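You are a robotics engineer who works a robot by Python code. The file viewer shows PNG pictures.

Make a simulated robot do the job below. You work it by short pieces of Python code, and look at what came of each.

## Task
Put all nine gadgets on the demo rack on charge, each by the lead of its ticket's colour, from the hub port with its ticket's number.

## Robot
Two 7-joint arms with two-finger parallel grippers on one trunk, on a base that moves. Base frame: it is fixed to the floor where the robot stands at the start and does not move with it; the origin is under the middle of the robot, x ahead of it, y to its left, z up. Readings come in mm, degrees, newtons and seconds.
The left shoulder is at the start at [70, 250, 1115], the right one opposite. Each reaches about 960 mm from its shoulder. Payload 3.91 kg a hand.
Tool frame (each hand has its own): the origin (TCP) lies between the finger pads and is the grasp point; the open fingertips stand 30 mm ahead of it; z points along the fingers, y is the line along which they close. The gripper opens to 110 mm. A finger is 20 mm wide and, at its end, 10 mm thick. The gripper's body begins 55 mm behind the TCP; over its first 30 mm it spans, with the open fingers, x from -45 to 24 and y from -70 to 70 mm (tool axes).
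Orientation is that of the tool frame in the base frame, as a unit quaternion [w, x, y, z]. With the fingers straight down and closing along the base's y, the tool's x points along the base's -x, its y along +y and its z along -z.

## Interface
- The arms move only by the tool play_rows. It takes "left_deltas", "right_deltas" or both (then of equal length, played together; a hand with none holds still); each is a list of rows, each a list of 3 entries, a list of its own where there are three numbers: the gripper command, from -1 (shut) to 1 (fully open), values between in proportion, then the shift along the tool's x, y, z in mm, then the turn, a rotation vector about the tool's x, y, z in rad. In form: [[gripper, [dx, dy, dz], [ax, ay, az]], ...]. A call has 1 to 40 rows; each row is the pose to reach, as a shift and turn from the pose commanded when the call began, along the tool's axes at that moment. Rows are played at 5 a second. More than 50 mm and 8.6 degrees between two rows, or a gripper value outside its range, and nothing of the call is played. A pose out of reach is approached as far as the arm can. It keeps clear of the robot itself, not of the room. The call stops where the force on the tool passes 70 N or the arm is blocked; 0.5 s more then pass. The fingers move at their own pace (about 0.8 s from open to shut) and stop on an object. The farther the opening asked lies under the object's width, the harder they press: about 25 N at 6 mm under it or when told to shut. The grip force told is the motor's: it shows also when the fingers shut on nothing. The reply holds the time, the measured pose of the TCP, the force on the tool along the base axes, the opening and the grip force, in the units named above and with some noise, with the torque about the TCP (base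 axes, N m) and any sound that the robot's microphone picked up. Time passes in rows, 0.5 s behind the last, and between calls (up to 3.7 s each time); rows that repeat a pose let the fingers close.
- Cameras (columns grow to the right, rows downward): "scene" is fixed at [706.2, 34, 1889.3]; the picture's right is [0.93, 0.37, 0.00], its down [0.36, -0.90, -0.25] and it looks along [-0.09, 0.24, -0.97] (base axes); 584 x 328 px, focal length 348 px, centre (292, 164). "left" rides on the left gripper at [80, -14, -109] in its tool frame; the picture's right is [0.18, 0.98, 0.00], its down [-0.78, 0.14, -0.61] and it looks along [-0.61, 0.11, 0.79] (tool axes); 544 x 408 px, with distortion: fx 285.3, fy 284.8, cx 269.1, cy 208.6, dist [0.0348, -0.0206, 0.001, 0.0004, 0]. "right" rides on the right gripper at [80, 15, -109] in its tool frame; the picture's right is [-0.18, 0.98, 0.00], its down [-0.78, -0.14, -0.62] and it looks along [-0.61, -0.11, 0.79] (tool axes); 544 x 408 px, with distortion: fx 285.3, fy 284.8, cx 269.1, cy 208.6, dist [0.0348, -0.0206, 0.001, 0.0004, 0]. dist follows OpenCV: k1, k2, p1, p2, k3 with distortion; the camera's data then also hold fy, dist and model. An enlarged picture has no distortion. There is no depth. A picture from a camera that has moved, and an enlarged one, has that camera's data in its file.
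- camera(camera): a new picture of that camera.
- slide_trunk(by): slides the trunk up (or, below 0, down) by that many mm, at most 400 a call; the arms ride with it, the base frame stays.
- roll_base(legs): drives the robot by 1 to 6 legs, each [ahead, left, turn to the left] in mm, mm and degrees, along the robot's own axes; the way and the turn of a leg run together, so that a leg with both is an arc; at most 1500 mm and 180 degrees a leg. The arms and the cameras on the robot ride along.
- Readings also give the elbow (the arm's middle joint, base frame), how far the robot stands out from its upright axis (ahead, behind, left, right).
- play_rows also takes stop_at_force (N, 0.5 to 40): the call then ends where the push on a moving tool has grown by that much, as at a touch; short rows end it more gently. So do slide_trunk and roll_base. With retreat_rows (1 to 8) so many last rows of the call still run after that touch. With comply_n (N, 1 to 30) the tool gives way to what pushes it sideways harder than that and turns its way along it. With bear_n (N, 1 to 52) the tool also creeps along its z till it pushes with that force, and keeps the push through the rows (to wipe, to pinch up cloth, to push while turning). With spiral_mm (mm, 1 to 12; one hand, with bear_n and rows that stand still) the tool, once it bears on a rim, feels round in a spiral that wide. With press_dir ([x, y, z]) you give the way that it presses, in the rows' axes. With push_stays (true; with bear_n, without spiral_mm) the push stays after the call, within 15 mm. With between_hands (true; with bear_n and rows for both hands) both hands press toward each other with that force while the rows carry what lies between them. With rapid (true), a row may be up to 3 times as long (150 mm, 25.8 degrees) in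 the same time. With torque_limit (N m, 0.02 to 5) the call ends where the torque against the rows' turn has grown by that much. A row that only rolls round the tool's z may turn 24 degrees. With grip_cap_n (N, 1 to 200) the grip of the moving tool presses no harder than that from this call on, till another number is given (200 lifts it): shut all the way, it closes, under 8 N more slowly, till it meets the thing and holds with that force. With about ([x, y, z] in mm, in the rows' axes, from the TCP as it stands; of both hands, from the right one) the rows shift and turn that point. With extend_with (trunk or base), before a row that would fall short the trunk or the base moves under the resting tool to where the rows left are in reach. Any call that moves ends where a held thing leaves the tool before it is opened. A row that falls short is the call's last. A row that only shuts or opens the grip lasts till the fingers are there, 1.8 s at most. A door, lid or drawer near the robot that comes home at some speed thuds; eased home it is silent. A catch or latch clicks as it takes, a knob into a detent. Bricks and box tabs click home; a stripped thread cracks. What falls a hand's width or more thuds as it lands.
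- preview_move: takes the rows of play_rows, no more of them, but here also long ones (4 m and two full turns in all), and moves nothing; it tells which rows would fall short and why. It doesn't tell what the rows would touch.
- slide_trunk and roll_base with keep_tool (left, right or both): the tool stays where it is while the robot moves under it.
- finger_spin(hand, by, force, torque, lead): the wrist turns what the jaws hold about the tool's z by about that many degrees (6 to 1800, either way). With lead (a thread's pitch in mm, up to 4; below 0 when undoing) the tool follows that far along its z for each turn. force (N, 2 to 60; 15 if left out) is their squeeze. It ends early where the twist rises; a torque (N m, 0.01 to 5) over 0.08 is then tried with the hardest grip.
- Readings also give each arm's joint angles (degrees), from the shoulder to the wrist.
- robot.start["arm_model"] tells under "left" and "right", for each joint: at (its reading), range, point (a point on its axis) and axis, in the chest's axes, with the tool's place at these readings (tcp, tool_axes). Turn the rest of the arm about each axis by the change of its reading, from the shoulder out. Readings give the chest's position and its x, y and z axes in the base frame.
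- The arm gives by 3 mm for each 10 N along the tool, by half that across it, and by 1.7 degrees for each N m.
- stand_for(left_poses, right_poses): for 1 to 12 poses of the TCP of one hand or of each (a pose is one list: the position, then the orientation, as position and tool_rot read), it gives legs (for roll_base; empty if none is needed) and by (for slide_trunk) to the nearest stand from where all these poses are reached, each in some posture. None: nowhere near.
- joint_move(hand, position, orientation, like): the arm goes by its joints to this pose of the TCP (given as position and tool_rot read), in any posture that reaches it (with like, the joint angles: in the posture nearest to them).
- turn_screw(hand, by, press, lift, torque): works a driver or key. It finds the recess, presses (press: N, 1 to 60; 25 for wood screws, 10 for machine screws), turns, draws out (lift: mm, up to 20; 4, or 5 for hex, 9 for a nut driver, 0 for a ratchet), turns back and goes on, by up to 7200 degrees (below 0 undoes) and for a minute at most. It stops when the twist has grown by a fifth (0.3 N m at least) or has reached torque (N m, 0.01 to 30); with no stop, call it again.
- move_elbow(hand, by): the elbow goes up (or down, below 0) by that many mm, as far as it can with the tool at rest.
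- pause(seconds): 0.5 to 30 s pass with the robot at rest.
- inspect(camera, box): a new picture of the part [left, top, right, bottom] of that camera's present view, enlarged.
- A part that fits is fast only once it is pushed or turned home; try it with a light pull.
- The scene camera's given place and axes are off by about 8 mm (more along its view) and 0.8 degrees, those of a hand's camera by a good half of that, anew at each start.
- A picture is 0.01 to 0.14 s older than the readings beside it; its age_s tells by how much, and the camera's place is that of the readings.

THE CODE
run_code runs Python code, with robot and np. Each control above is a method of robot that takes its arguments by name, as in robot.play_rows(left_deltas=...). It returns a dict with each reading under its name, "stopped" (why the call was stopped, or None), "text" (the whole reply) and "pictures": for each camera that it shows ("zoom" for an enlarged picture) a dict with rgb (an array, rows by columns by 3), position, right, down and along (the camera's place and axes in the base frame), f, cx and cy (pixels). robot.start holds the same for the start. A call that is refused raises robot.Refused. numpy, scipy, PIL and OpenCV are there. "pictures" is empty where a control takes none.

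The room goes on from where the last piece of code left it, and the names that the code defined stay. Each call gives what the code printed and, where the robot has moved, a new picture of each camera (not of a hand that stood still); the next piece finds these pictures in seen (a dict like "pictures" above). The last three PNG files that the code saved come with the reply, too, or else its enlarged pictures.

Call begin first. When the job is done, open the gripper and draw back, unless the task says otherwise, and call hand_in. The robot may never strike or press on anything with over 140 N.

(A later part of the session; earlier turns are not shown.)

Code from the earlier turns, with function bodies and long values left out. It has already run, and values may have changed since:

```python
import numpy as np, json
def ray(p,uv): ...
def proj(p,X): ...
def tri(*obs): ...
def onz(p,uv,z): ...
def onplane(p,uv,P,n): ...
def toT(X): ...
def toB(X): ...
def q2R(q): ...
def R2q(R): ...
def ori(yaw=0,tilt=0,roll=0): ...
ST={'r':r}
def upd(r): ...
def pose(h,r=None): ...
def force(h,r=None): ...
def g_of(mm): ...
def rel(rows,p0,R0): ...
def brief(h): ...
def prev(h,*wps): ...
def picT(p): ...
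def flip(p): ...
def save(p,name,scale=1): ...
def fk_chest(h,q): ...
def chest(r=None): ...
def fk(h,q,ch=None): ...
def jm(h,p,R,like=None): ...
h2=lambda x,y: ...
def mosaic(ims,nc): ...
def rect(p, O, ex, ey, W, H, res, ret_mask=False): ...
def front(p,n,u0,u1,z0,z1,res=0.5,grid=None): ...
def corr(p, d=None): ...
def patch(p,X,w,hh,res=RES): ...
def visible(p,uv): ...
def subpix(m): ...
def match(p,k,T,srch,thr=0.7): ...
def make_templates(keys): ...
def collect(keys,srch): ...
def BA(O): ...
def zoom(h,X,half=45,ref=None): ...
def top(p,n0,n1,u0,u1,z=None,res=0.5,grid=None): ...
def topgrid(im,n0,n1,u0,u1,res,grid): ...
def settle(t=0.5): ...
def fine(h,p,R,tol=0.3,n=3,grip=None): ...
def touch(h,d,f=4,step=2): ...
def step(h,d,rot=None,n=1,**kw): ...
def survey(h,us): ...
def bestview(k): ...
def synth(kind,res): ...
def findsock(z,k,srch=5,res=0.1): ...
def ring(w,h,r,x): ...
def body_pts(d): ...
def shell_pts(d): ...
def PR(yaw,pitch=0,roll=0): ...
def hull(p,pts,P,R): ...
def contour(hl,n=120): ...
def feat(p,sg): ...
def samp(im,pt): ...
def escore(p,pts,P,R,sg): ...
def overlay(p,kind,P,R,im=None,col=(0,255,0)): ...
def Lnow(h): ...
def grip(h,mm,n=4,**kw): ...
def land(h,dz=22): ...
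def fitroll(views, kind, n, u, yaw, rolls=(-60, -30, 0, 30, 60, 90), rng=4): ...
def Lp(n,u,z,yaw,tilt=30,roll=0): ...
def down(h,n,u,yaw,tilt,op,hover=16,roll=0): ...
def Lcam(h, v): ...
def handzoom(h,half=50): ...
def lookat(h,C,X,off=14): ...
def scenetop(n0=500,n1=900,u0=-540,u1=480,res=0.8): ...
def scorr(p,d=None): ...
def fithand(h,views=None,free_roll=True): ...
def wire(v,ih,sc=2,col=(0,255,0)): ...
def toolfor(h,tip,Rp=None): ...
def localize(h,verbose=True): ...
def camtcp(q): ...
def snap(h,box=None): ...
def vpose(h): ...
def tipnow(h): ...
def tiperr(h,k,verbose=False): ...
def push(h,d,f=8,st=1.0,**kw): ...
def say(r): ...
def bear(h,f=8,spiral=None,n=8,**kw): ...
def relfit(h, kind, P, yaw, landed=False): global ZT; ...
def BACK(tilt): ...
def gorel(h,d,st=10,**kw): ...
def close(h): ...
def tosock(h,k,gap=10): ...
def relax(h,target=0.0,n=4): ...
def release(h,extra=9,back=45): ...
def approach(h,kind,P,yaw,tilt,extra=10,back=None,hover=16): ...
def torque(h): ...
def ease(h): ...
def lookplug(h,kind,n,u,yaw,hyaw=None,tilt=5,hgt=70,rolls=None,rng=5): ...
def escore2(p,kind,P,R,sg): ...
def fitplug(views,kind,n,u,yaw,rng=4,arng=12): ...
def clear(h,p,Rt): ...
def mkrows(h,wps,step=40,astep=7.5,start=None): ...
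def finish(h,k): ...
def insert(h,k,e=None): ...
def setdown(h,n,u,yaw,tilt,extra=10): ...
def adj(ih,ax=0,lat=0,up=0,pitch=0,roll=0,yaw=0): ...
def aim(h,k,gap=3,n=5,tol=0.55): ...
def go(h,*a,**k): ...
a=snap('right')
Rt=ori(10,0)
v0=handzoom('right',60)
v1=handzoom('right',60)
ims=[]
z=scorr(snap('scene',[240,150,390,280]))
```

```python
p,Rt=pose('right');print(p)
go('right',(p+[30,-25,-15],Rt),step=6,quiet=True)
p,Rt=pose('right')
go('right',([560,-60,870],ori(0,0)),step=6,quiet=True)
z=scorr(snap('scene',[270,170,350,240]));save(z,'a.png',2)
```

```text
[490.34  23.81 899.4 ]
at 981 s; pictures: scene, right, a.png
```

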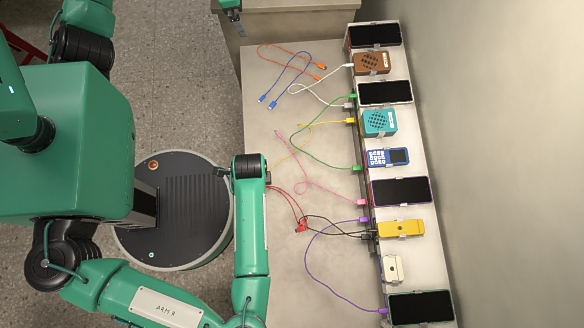

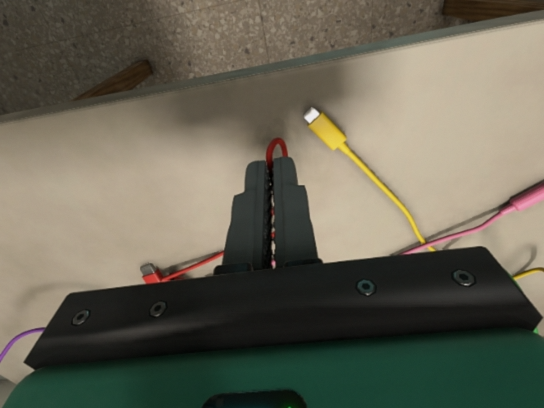

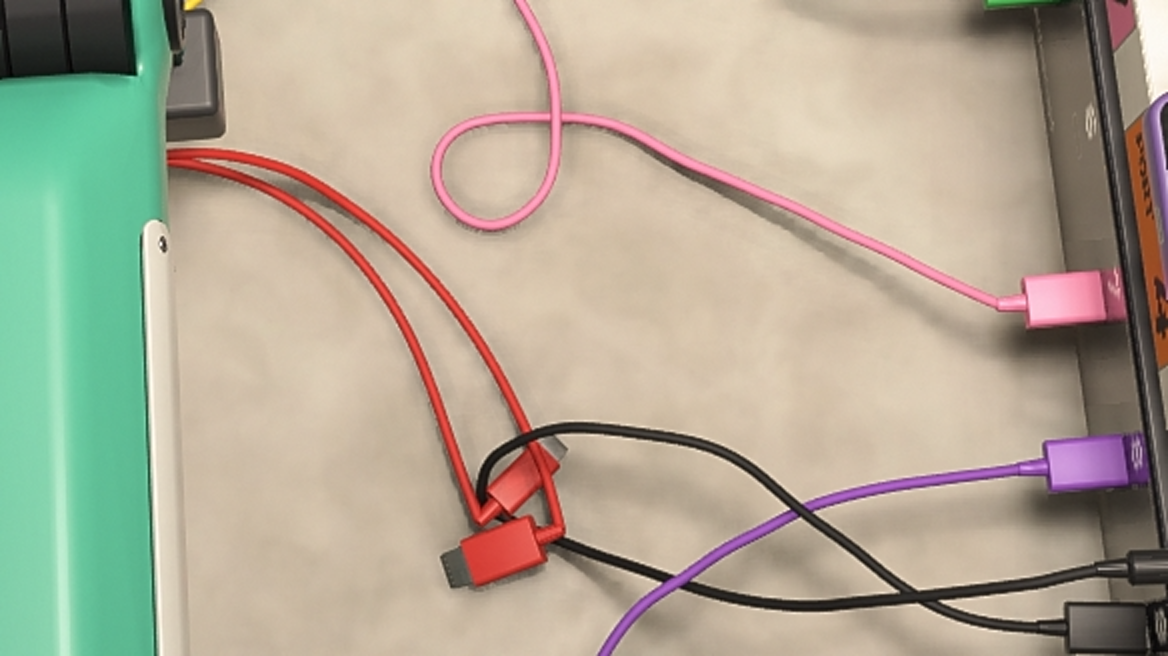

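```python
ims=[]
for p in ([545,-60,930],[530,-45,950],[520,-25,955],[505,-10,955]):
    r=go('right',(p,ori(-10,0)),step=5,quiet=True,stop_at_force=2.5);print(r['stopped'],force('right'));ims.append(snap('scene',[265,175,345,235])['rgb'])
    if r['stopped']: break
save(mosaic(ims,2),'a.png')
```

```text
None [ 0.   -0.45  0.2 ]
None [ 0.05 -0.8  -0.1 ]
None [-0.04 -0.09  0.2 ]
None [ 1.34 -0.22  0.7 ]
at 989 s; pictures: scene, right, a.png
```

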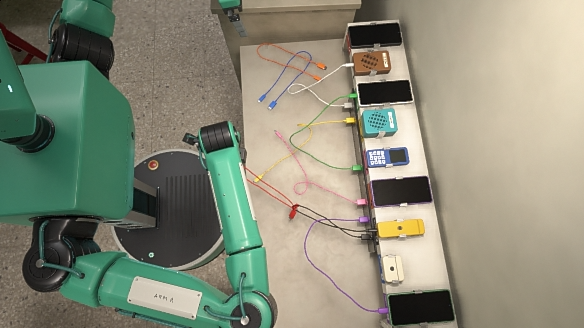

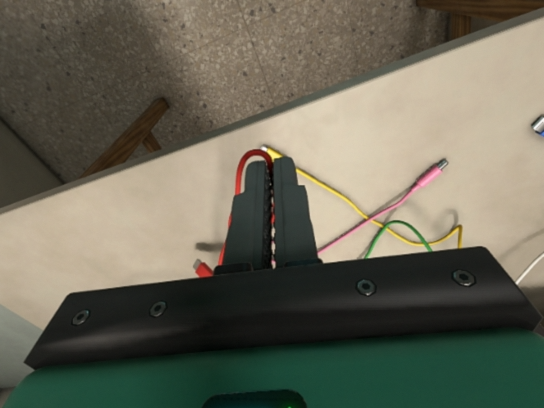

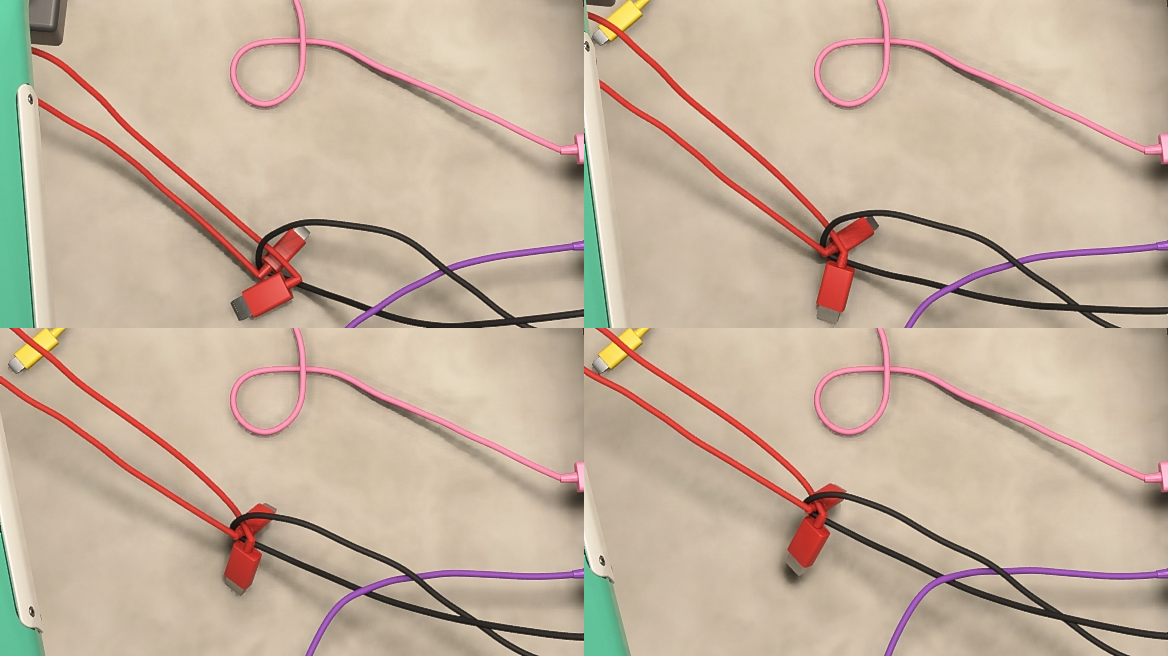

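```python
r=go('right',([535,-60,920],ori(-5,0)),([520,-180,900],ori(20,0)),([560,-320,870],ori(40,0)),([575,-345,838],ori(40,0)),step=8,quiet=True,stop_at_force=3);print(r['stopped'])
r=gorel('right',[0,0,-12],st=1.2,stop_at_force=3.5);print(Lnow('right'))
grip('right',18,n=4);gorel('right',[0,0,50],st=10)
go('right',([660,-240,930],ori(0,-8),110),quiet=True);settle()
a=snap('right');save(top(a,540,760,-380,-130,res=0.25,grid=10),'a.png');save(zoom('right',[675,-205,806],55,a),'b.png',2)
```

```text
None
[ 566.54 -348.86  800.09]
at 1013 s; pictures: scene, right, a.png, b.png
```

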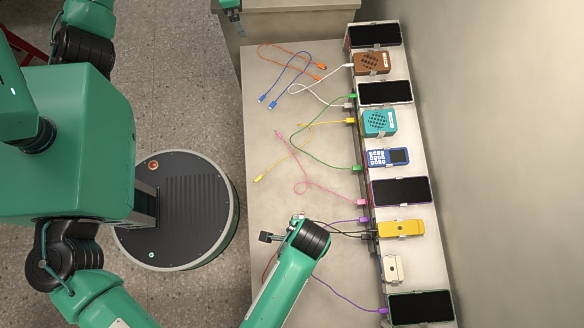

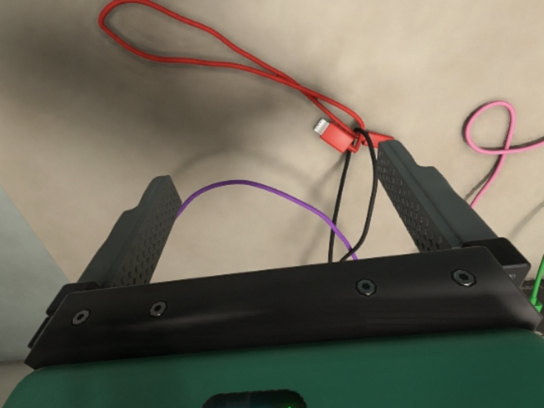

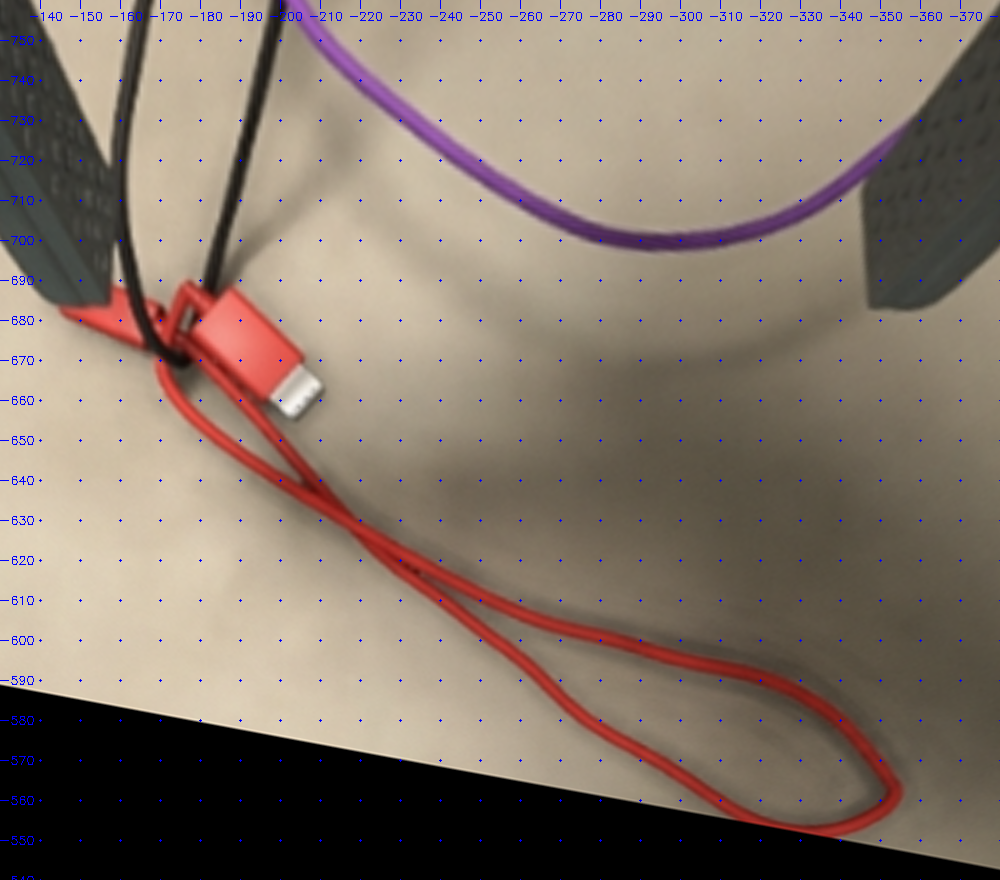

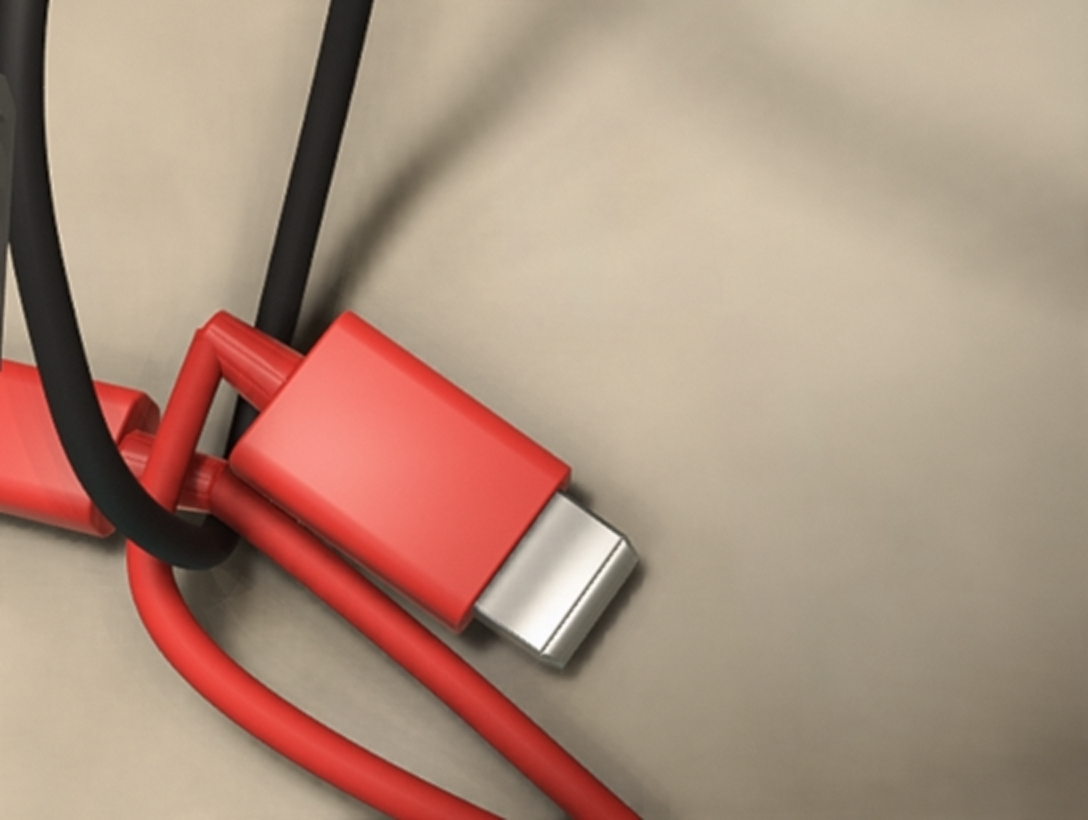

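```python
v1=zoom('right',[675,-194,806])
go('right',([670,-200,930],ori(-70,0),40),([672,-196,880],ori(-133,0),40),quiet=True);settle()
v2=zoom('right',[675,-194,806])
P,R,x,ims=fitroll([v1,v2],'A',674,-193,-133,rolls=(0,15,-15),rng=3)
save(np.hstack(ims),'a.png');save(zoom('right',[675,-190,806],80),'b.png',2)
```

```text
fit n,u,yaw,roll,pitch [ 673.81 -191.29 -132.7    -0.03   -1.96   -0.34   -1.95]
at 1018 s; pictures: scene, right, a.png, b.png
```

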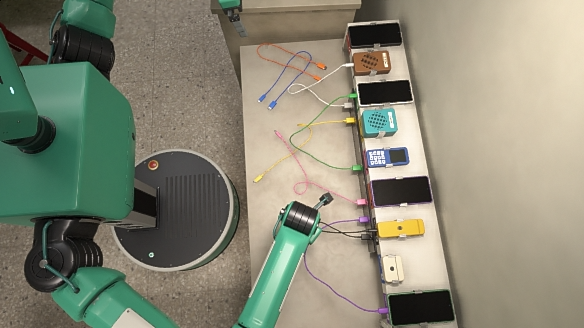

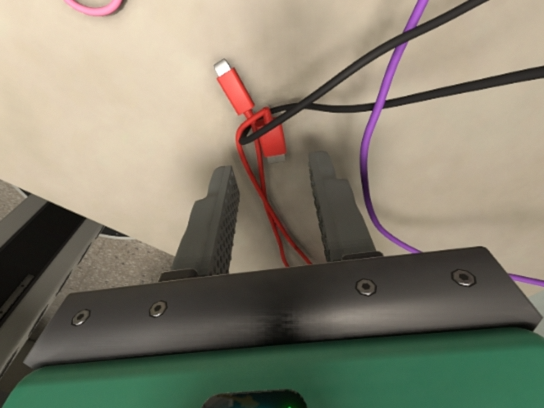

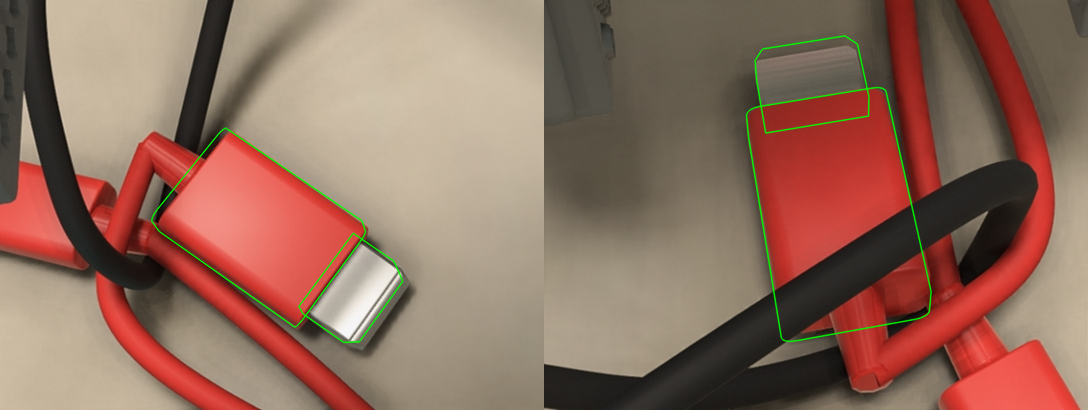

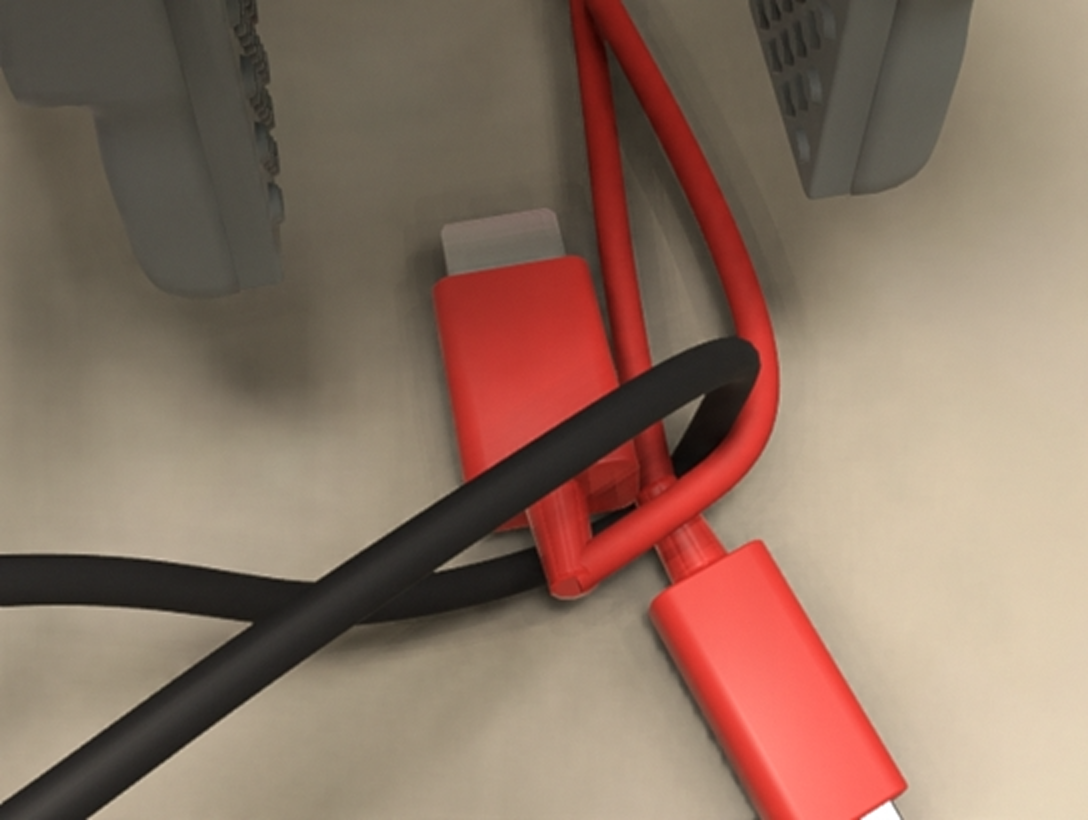

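```python
c=np.array([673.5,-192.5,0])+PR(-133)[:,0]*8;Rt=ori(-133,0)
go('right',([c[0],c[1],852],Rt,21),([c[0],c[1],845],Rt),([c[0],c[1],845],Rt),step=10,quiet=True)
v0=handzoom('right',60);p,_=v0['tcp'];print(p,c)
step('right',np.r_[(c-p)[:2]*0.7,0],n=2)
r=gorel('right',[0,0,-12.5],st=1.2,stop_at_force=3);print(bool(r['stopped']),Lnow('right'),vpose('right')[0])
v1=handzoom('right',60)
save(np.hstack([v0['rgb'],v1['rgb']]),'a.png')
```

```text
[ 669.43 -199.46  841.54] [ 668.04 -198.35    0.  ]
True [ 675.04 -190.5   804.12] [ 667.82 -198.21  834.23]
at 1023 s; pictures: scene, right, a.png
```

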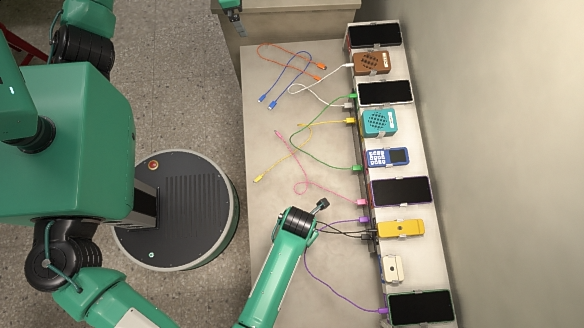

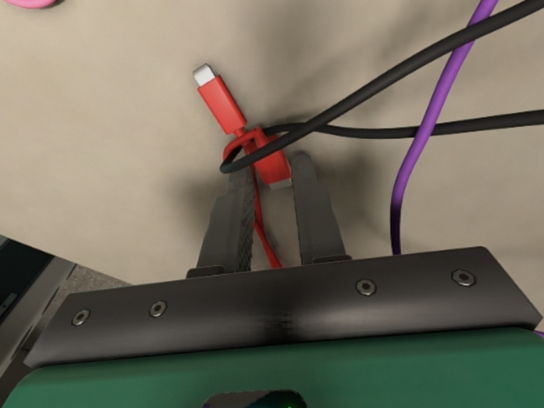

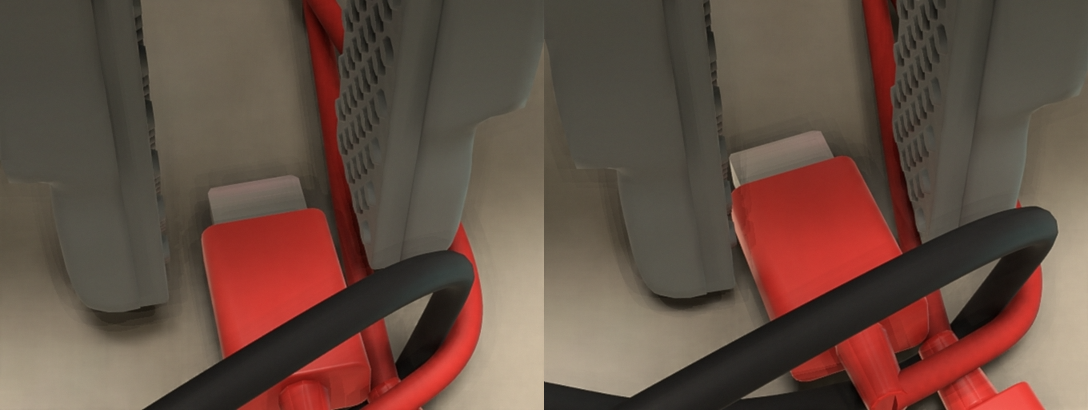

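```python
step('right',[0,0,0.8],n=2)
close('right')
v0=handzoom('right',70)
r=gorel('right',[0,-8,14],st=3,stop_at_force=3);print(r['stopped'])
save(np.hstack([v0['rgb'],handzoom('right',70)['rgb']]),'a.png')
```

```text
closed 15.7 14.8 24.1 [ 0.18  0.58 -0.3 ]
None
at 1028 s; pictures: scene, right, a.png
```

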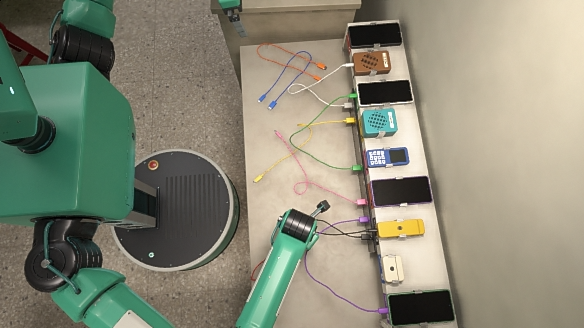

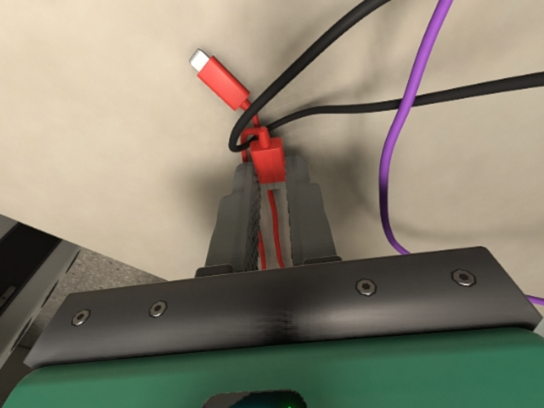

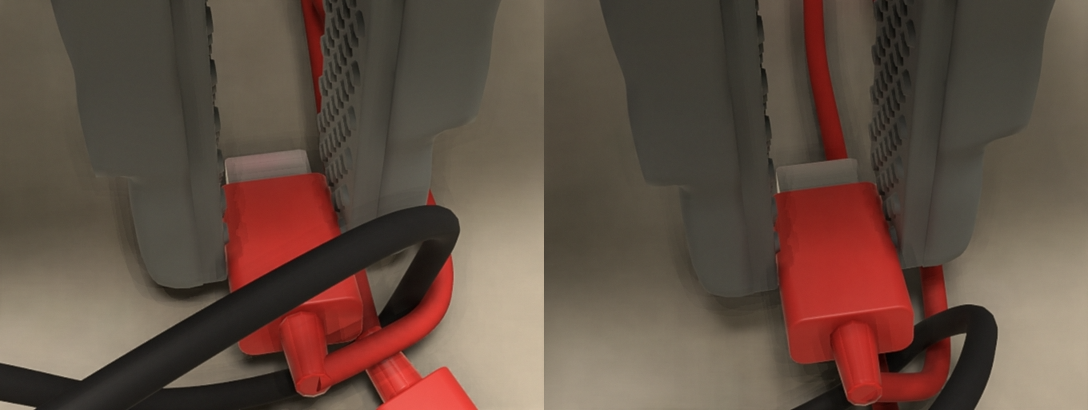

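```python
go('left',([560,100,1050],ori(-20,15)),([570,30,960],ori(-45,28),110),quiet=True)
ims=[]
for p in ([680,-240,900],[690,-260,960],[690,-265,1020],[690,-265,1080]):
    r=go('right',(p,ori(-133,0)),step=5,quiet=True,stop_at_force=2.5);print(r['stopped'],force('right'));ims.append(snap('left',[230,150,500,352])['rgb'])
    if r['stopped']: break
save(mosaic(ims,2),'a.png')
```

```text
None [ 0.27 -0.8  -0.7 ]
None [-0.09  0.49  0.4 ]
None [-0.76  0.04 -1.4 ]
None [-0.18 -0.13 -0.8 ]
at 1044 s; pictures: scene, right, left, a.png
```

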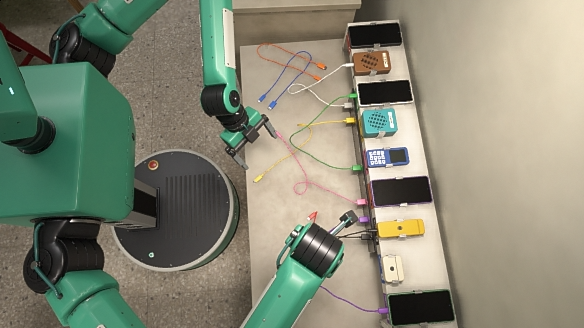

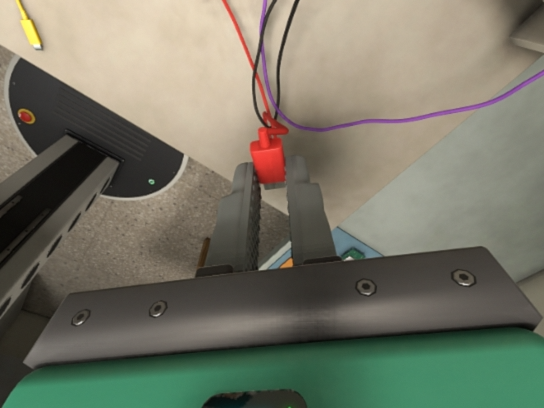

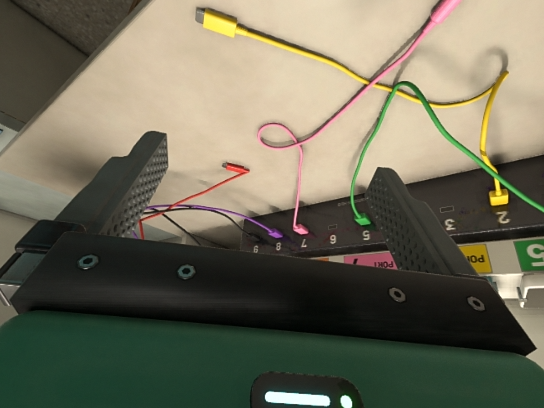

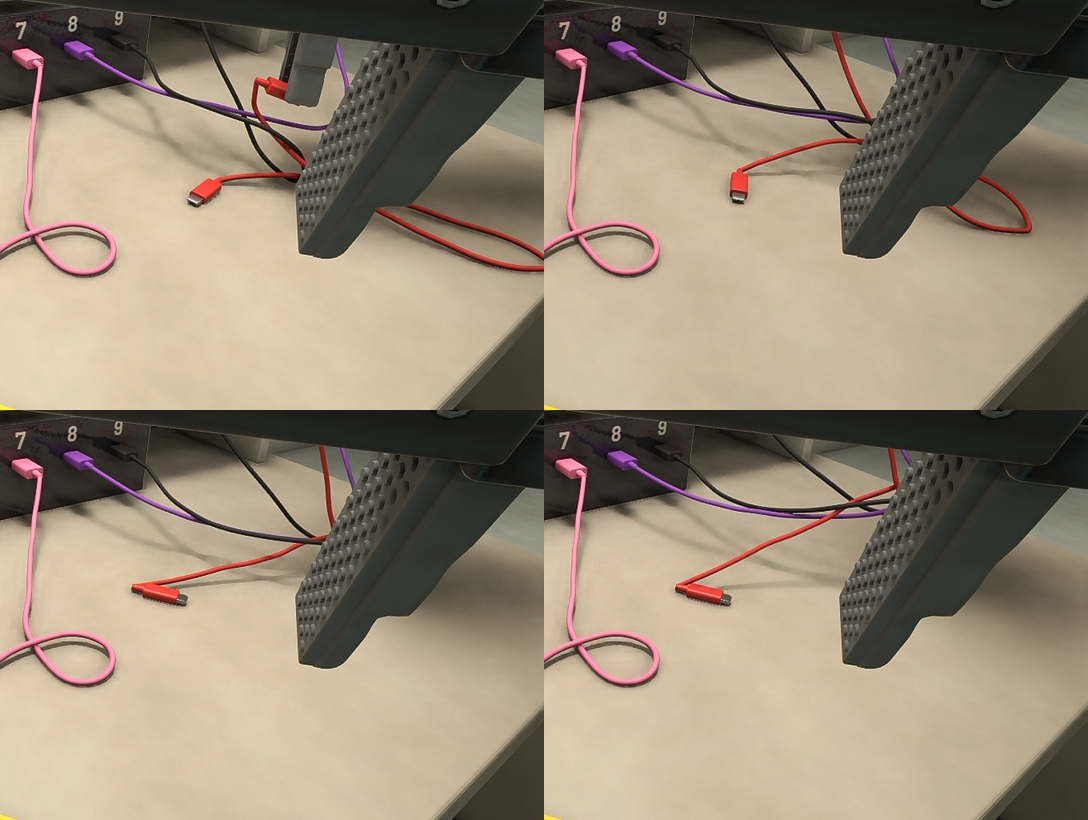

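```python
print(brief() if callable(brief) and brief.__code__.co_argcount==0 else '')
print(pose('right'), pose('left'))
import inspect as _i
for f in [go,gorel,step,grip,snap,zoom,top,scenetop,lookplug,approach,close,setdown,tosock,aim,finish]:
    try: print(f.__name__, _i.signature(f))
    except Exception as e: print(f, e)
a=snap('left'); b=snap('right')
print(type(a))
```

```text
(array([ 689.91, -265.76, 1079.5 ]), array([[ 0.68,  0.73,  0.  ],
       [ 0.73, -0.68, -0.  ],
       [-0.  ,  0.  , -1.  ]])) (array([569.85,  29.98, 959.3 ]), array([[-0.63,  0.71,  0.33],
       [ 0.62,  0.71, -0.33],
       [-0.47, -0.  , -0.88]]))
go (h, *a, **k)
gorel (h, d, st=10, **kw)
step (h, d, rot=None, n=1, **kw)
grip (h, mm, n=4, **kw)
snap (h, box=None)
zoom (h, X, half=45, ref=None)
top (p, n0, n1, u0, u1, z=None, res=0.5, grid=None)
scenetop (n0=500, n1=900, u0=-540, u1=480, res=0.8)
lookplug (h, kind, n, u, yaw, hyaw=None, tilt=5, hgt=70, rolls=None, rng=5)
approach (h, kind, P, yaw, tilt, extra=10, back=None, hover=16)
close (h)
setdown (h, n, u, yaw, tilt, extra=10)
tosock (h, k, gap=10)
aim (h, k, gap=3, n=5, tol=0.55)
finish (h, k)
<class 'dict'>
at 1044 s; pictures: none, as the robot has not moved
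```

```python
import inspect as _i
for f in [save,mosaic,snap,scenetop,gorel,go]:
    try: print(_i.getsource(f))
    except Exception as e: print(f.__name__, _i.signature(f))
print(a.keys())
save(mosaic([a['rgb'],b['rgb']]),'a.png',1.5)
save(scenetop(),'b.png',1)
```

```text
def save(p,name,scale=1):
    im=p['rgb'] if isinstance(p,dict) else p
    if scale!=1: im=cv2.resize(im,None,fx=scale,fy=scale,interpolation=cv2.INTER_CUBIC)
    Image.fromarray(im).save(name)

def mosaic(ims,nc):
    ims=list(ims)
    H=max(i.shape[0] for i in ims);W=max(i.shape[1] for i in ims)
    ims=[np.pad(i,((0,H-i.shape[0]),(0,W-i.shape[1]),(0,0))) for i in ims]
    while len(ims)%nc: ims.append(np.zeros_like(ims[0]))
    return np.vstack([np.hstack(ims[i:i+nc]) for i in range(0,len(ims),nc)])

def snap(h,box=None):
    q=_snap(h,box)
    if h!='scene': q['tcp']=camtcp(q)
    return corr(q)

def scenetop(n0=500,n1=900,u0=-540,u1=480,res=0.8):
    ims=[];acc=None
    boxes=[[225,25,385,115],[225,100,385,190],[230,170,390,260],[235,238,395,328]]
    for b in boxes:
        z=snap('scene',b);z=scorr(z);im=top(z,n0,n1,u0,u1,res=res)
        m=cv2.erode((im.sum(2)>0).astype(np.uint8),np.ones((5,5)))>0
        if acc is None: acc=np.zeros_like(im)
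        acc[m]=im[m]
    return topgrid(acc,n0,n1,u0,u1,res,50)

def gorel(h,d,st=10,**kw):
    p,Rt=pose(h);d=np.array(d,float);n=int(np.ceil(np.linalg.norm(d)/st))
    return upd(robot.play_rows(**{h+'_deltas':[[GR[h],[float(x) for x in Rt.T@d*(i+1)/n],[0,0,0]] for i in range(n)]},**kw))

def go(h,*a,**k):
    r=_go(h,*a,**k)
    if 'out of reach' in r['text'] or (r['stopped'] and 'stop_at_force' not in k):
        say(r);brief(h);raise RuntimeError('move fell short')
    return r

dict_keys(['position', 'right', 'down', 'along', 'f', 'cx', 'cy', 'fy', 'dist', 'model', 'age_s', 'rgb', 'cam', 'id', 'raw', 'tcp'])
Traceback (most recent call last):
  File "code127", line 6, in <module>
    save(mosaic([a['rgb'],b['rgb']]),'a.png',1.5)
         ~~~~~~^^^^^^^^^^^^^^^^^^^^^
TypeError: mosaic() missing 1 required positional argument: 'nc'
at 1044 s; pictures: none, as the robot has not moved
```

```python
save(mosaic([a['rgb'],b['rgb']],2),'a.png',1.5)
save(scenetop(),'b.png',1)
```

```text
at 1044 s; pictures: a.png, b.png
```

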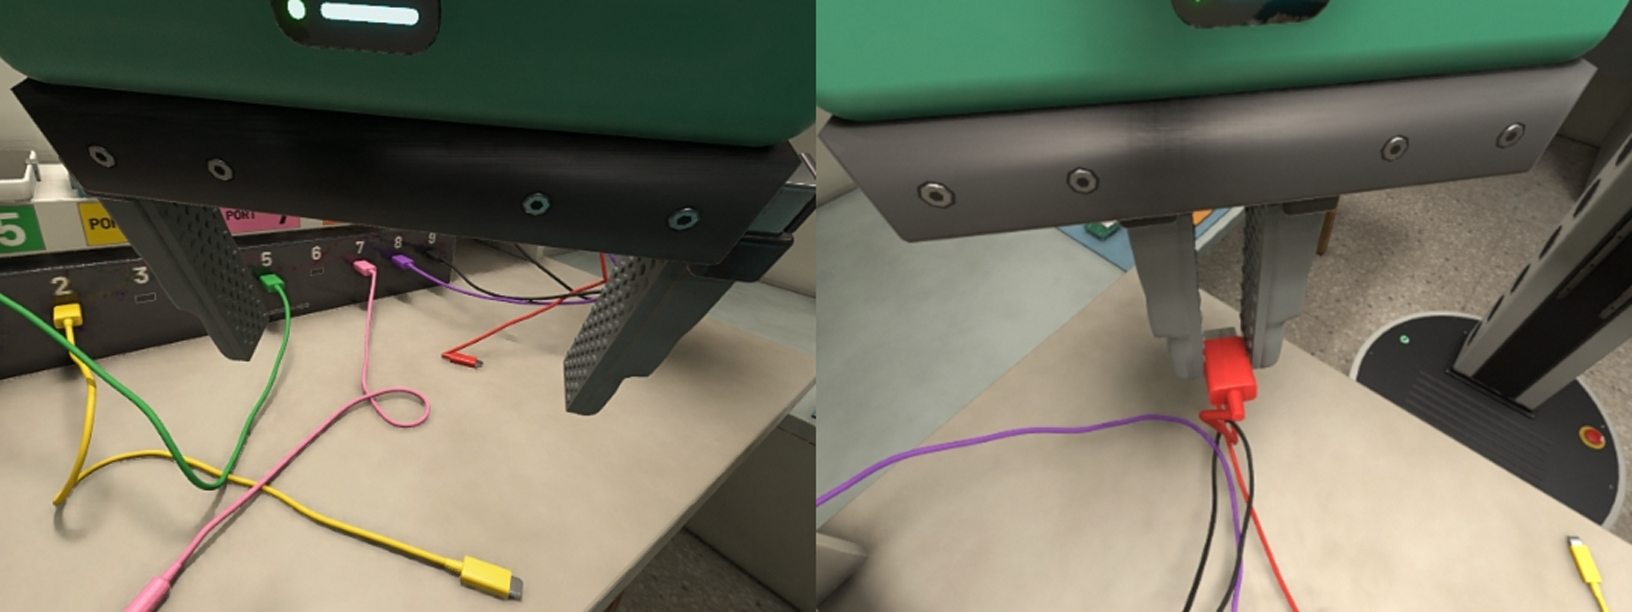

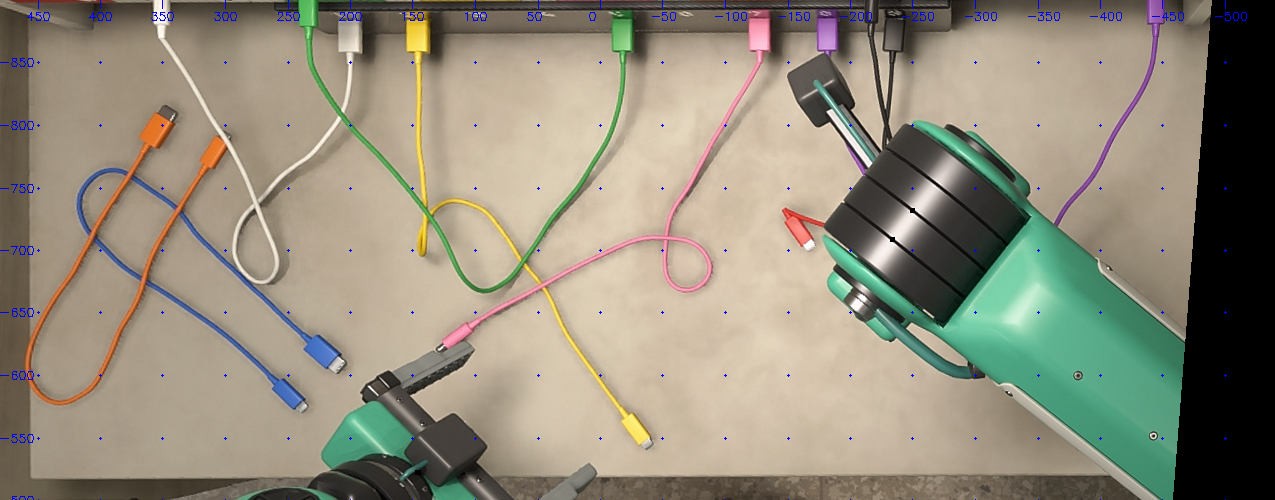

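```python
r=gorel('right',[0,0,60],st=5,stop_at_force=2.5); print(r['stopped'], pose('right')[0], force('right') )
a=snap('left',[280,140,440,270]); b=snap('right',[210,230,350,400])
save(mosaic([a['rgb'],b['rgb']],2),'a.png',1.2)
```

```text
None [ 689.01 -265.76 1140.1 ] [-0.98  0.04 -0.4 ]
at 1046 s; pictures: scene, right, a.png
```

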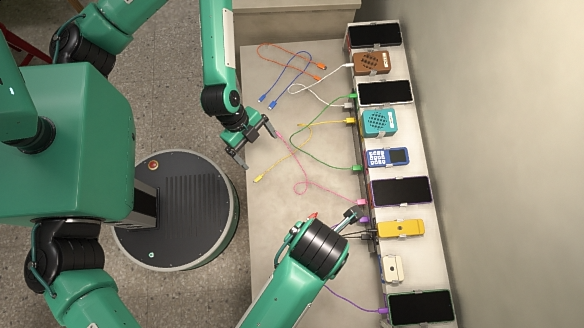

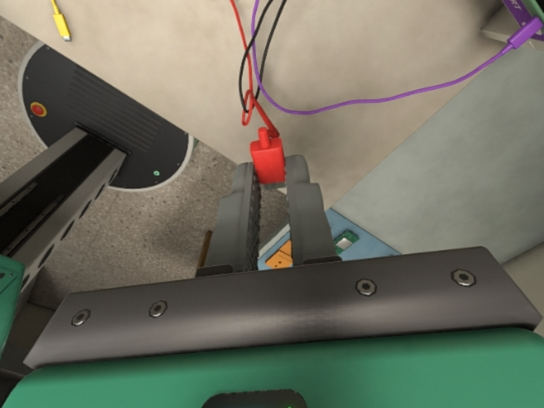

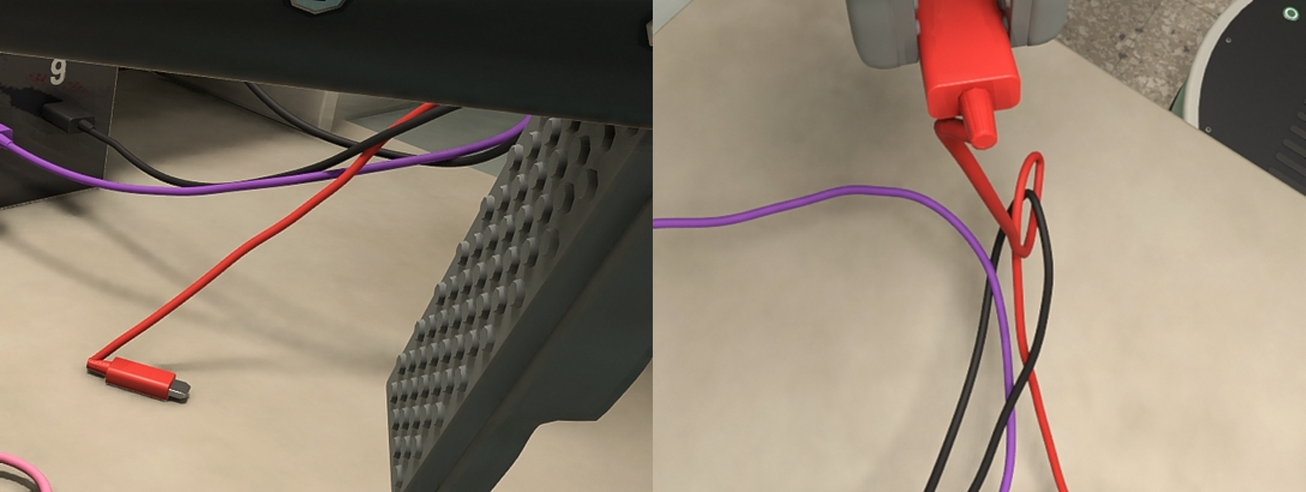

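```python
print(prev('left',([560,10,1000],ori(-62,48),110)))
r=go('left',([560,10,1000],ori(-62,48),110),quiet=True)
a=snap('left'); 
save(a,'a.png',2)
```

```text
every row is in reach
{'stopped': None, 'text': 'every row is in reach', 'every row is in reach': '', 'pictures': {}}
at 1048 s; pictures: scene, left, a.png
```

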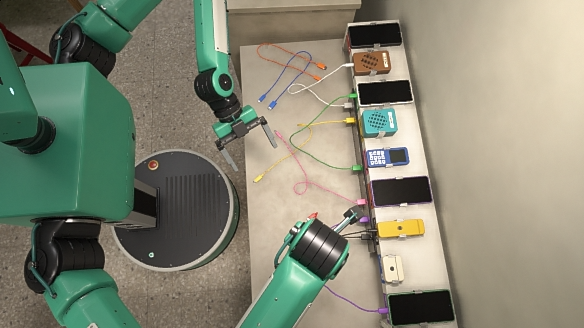

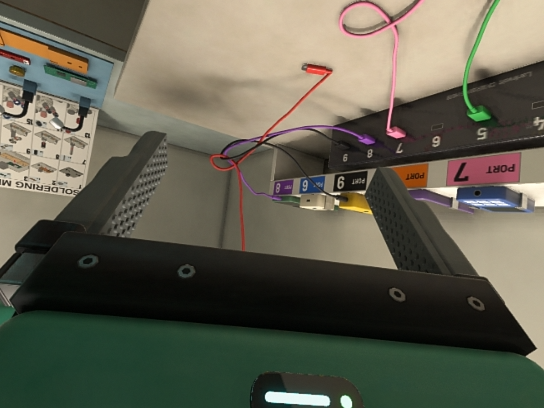

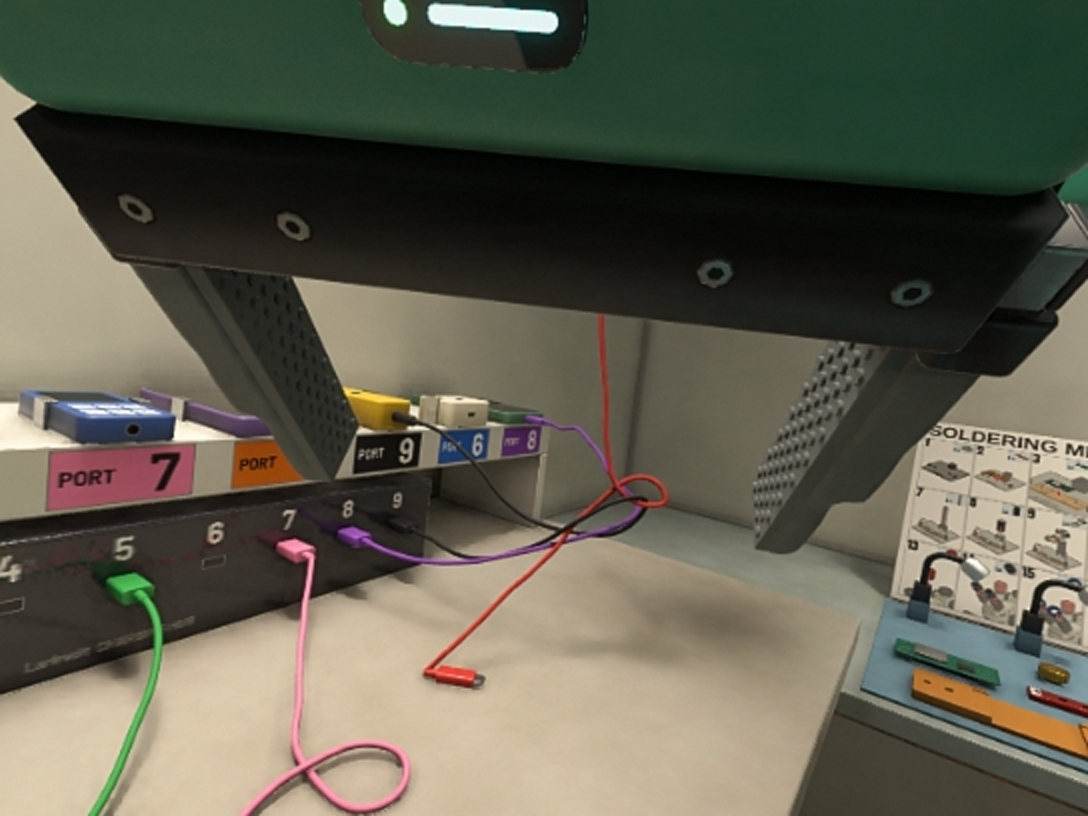

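```python
a=snap('left',[265,205,355,285]); b=snap('right',[255,265,325,345])
save(mosaic([a['rgb'],b['rgb']],2),'a.png',1.4)
```

```text
at 1048 s; pictures: a.png
```

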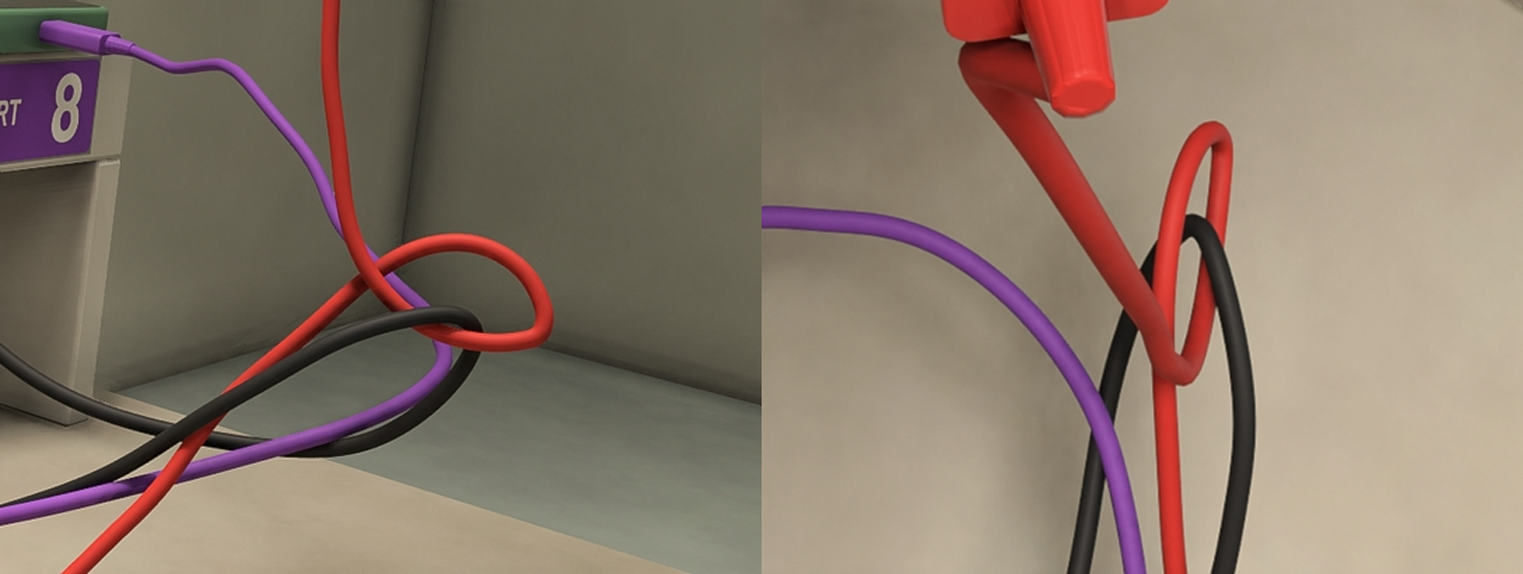

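```python
ims=[]
for i in range(2):
    r=gorel('right',[0,0,35],st=5,stop_at_force=2.5); print(r['stopped'], pose('right')[0], force('right') )
    ims.append(snap('left',[190,160,390,360])['rgb'])
    if r['stopped']: break
save(mosaic(ims,2),'a.png',1.4)
```

```text
None [ 689.91 -265.98 1173.5 ] [-0.85  0.31 -0.5 ]
None [ 688.74 -267.19 1209.3 ] [-0.4   0.54  0.4 ]
at 1051 s; pictures: scene, right, a.png
```

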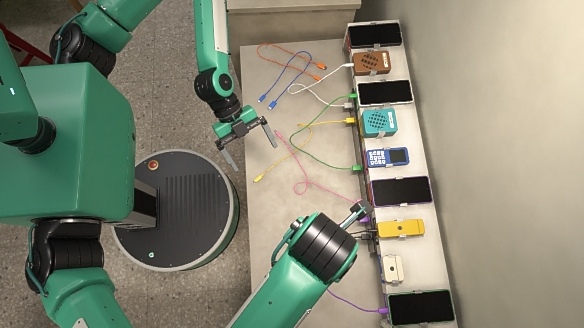

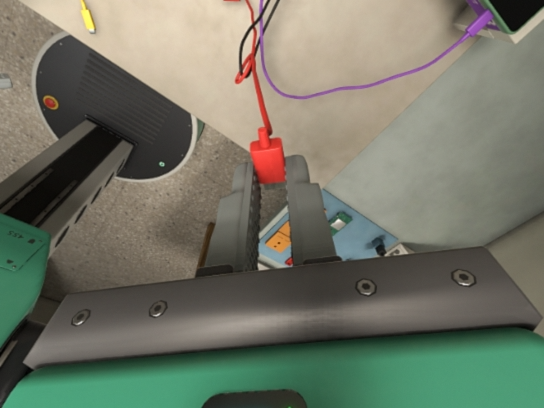

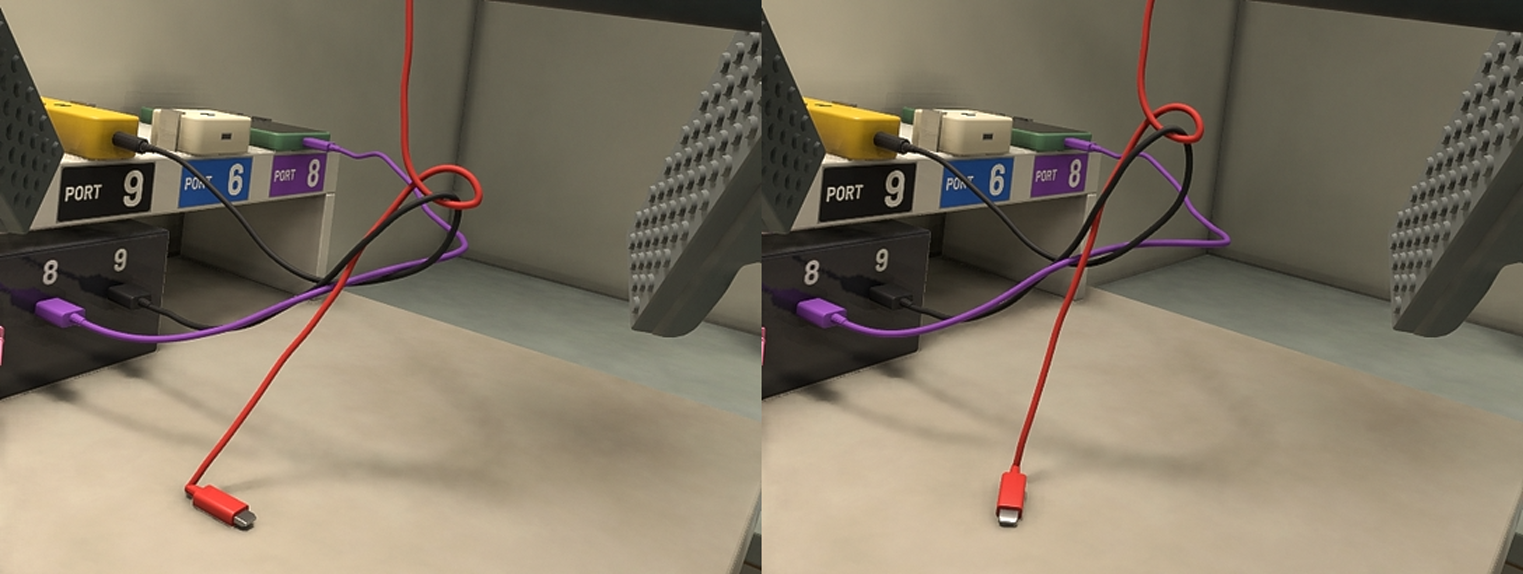

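```python
ims=[]
for i in range(2):
    r=gorel('right',[0,0,30],st=5,stop_at_force=2.0); print(r['stopped'], pose('right')[0], force('right') )
    ims.append(snap('left',[190,140,390,340])['rgb'])
    if r['stopped']: break
save(mosaic(ims,2),'a.png',1.4)
```

```text
None [ 689.5 -265.  1238.8] [ 0.98 -0.49 -0.5 ]
None [ 690.31 -266.74 1270.9 ] [-0.31  0.27 -0.4 ]
at 1056 s; pictures: scene, right, a.png
```

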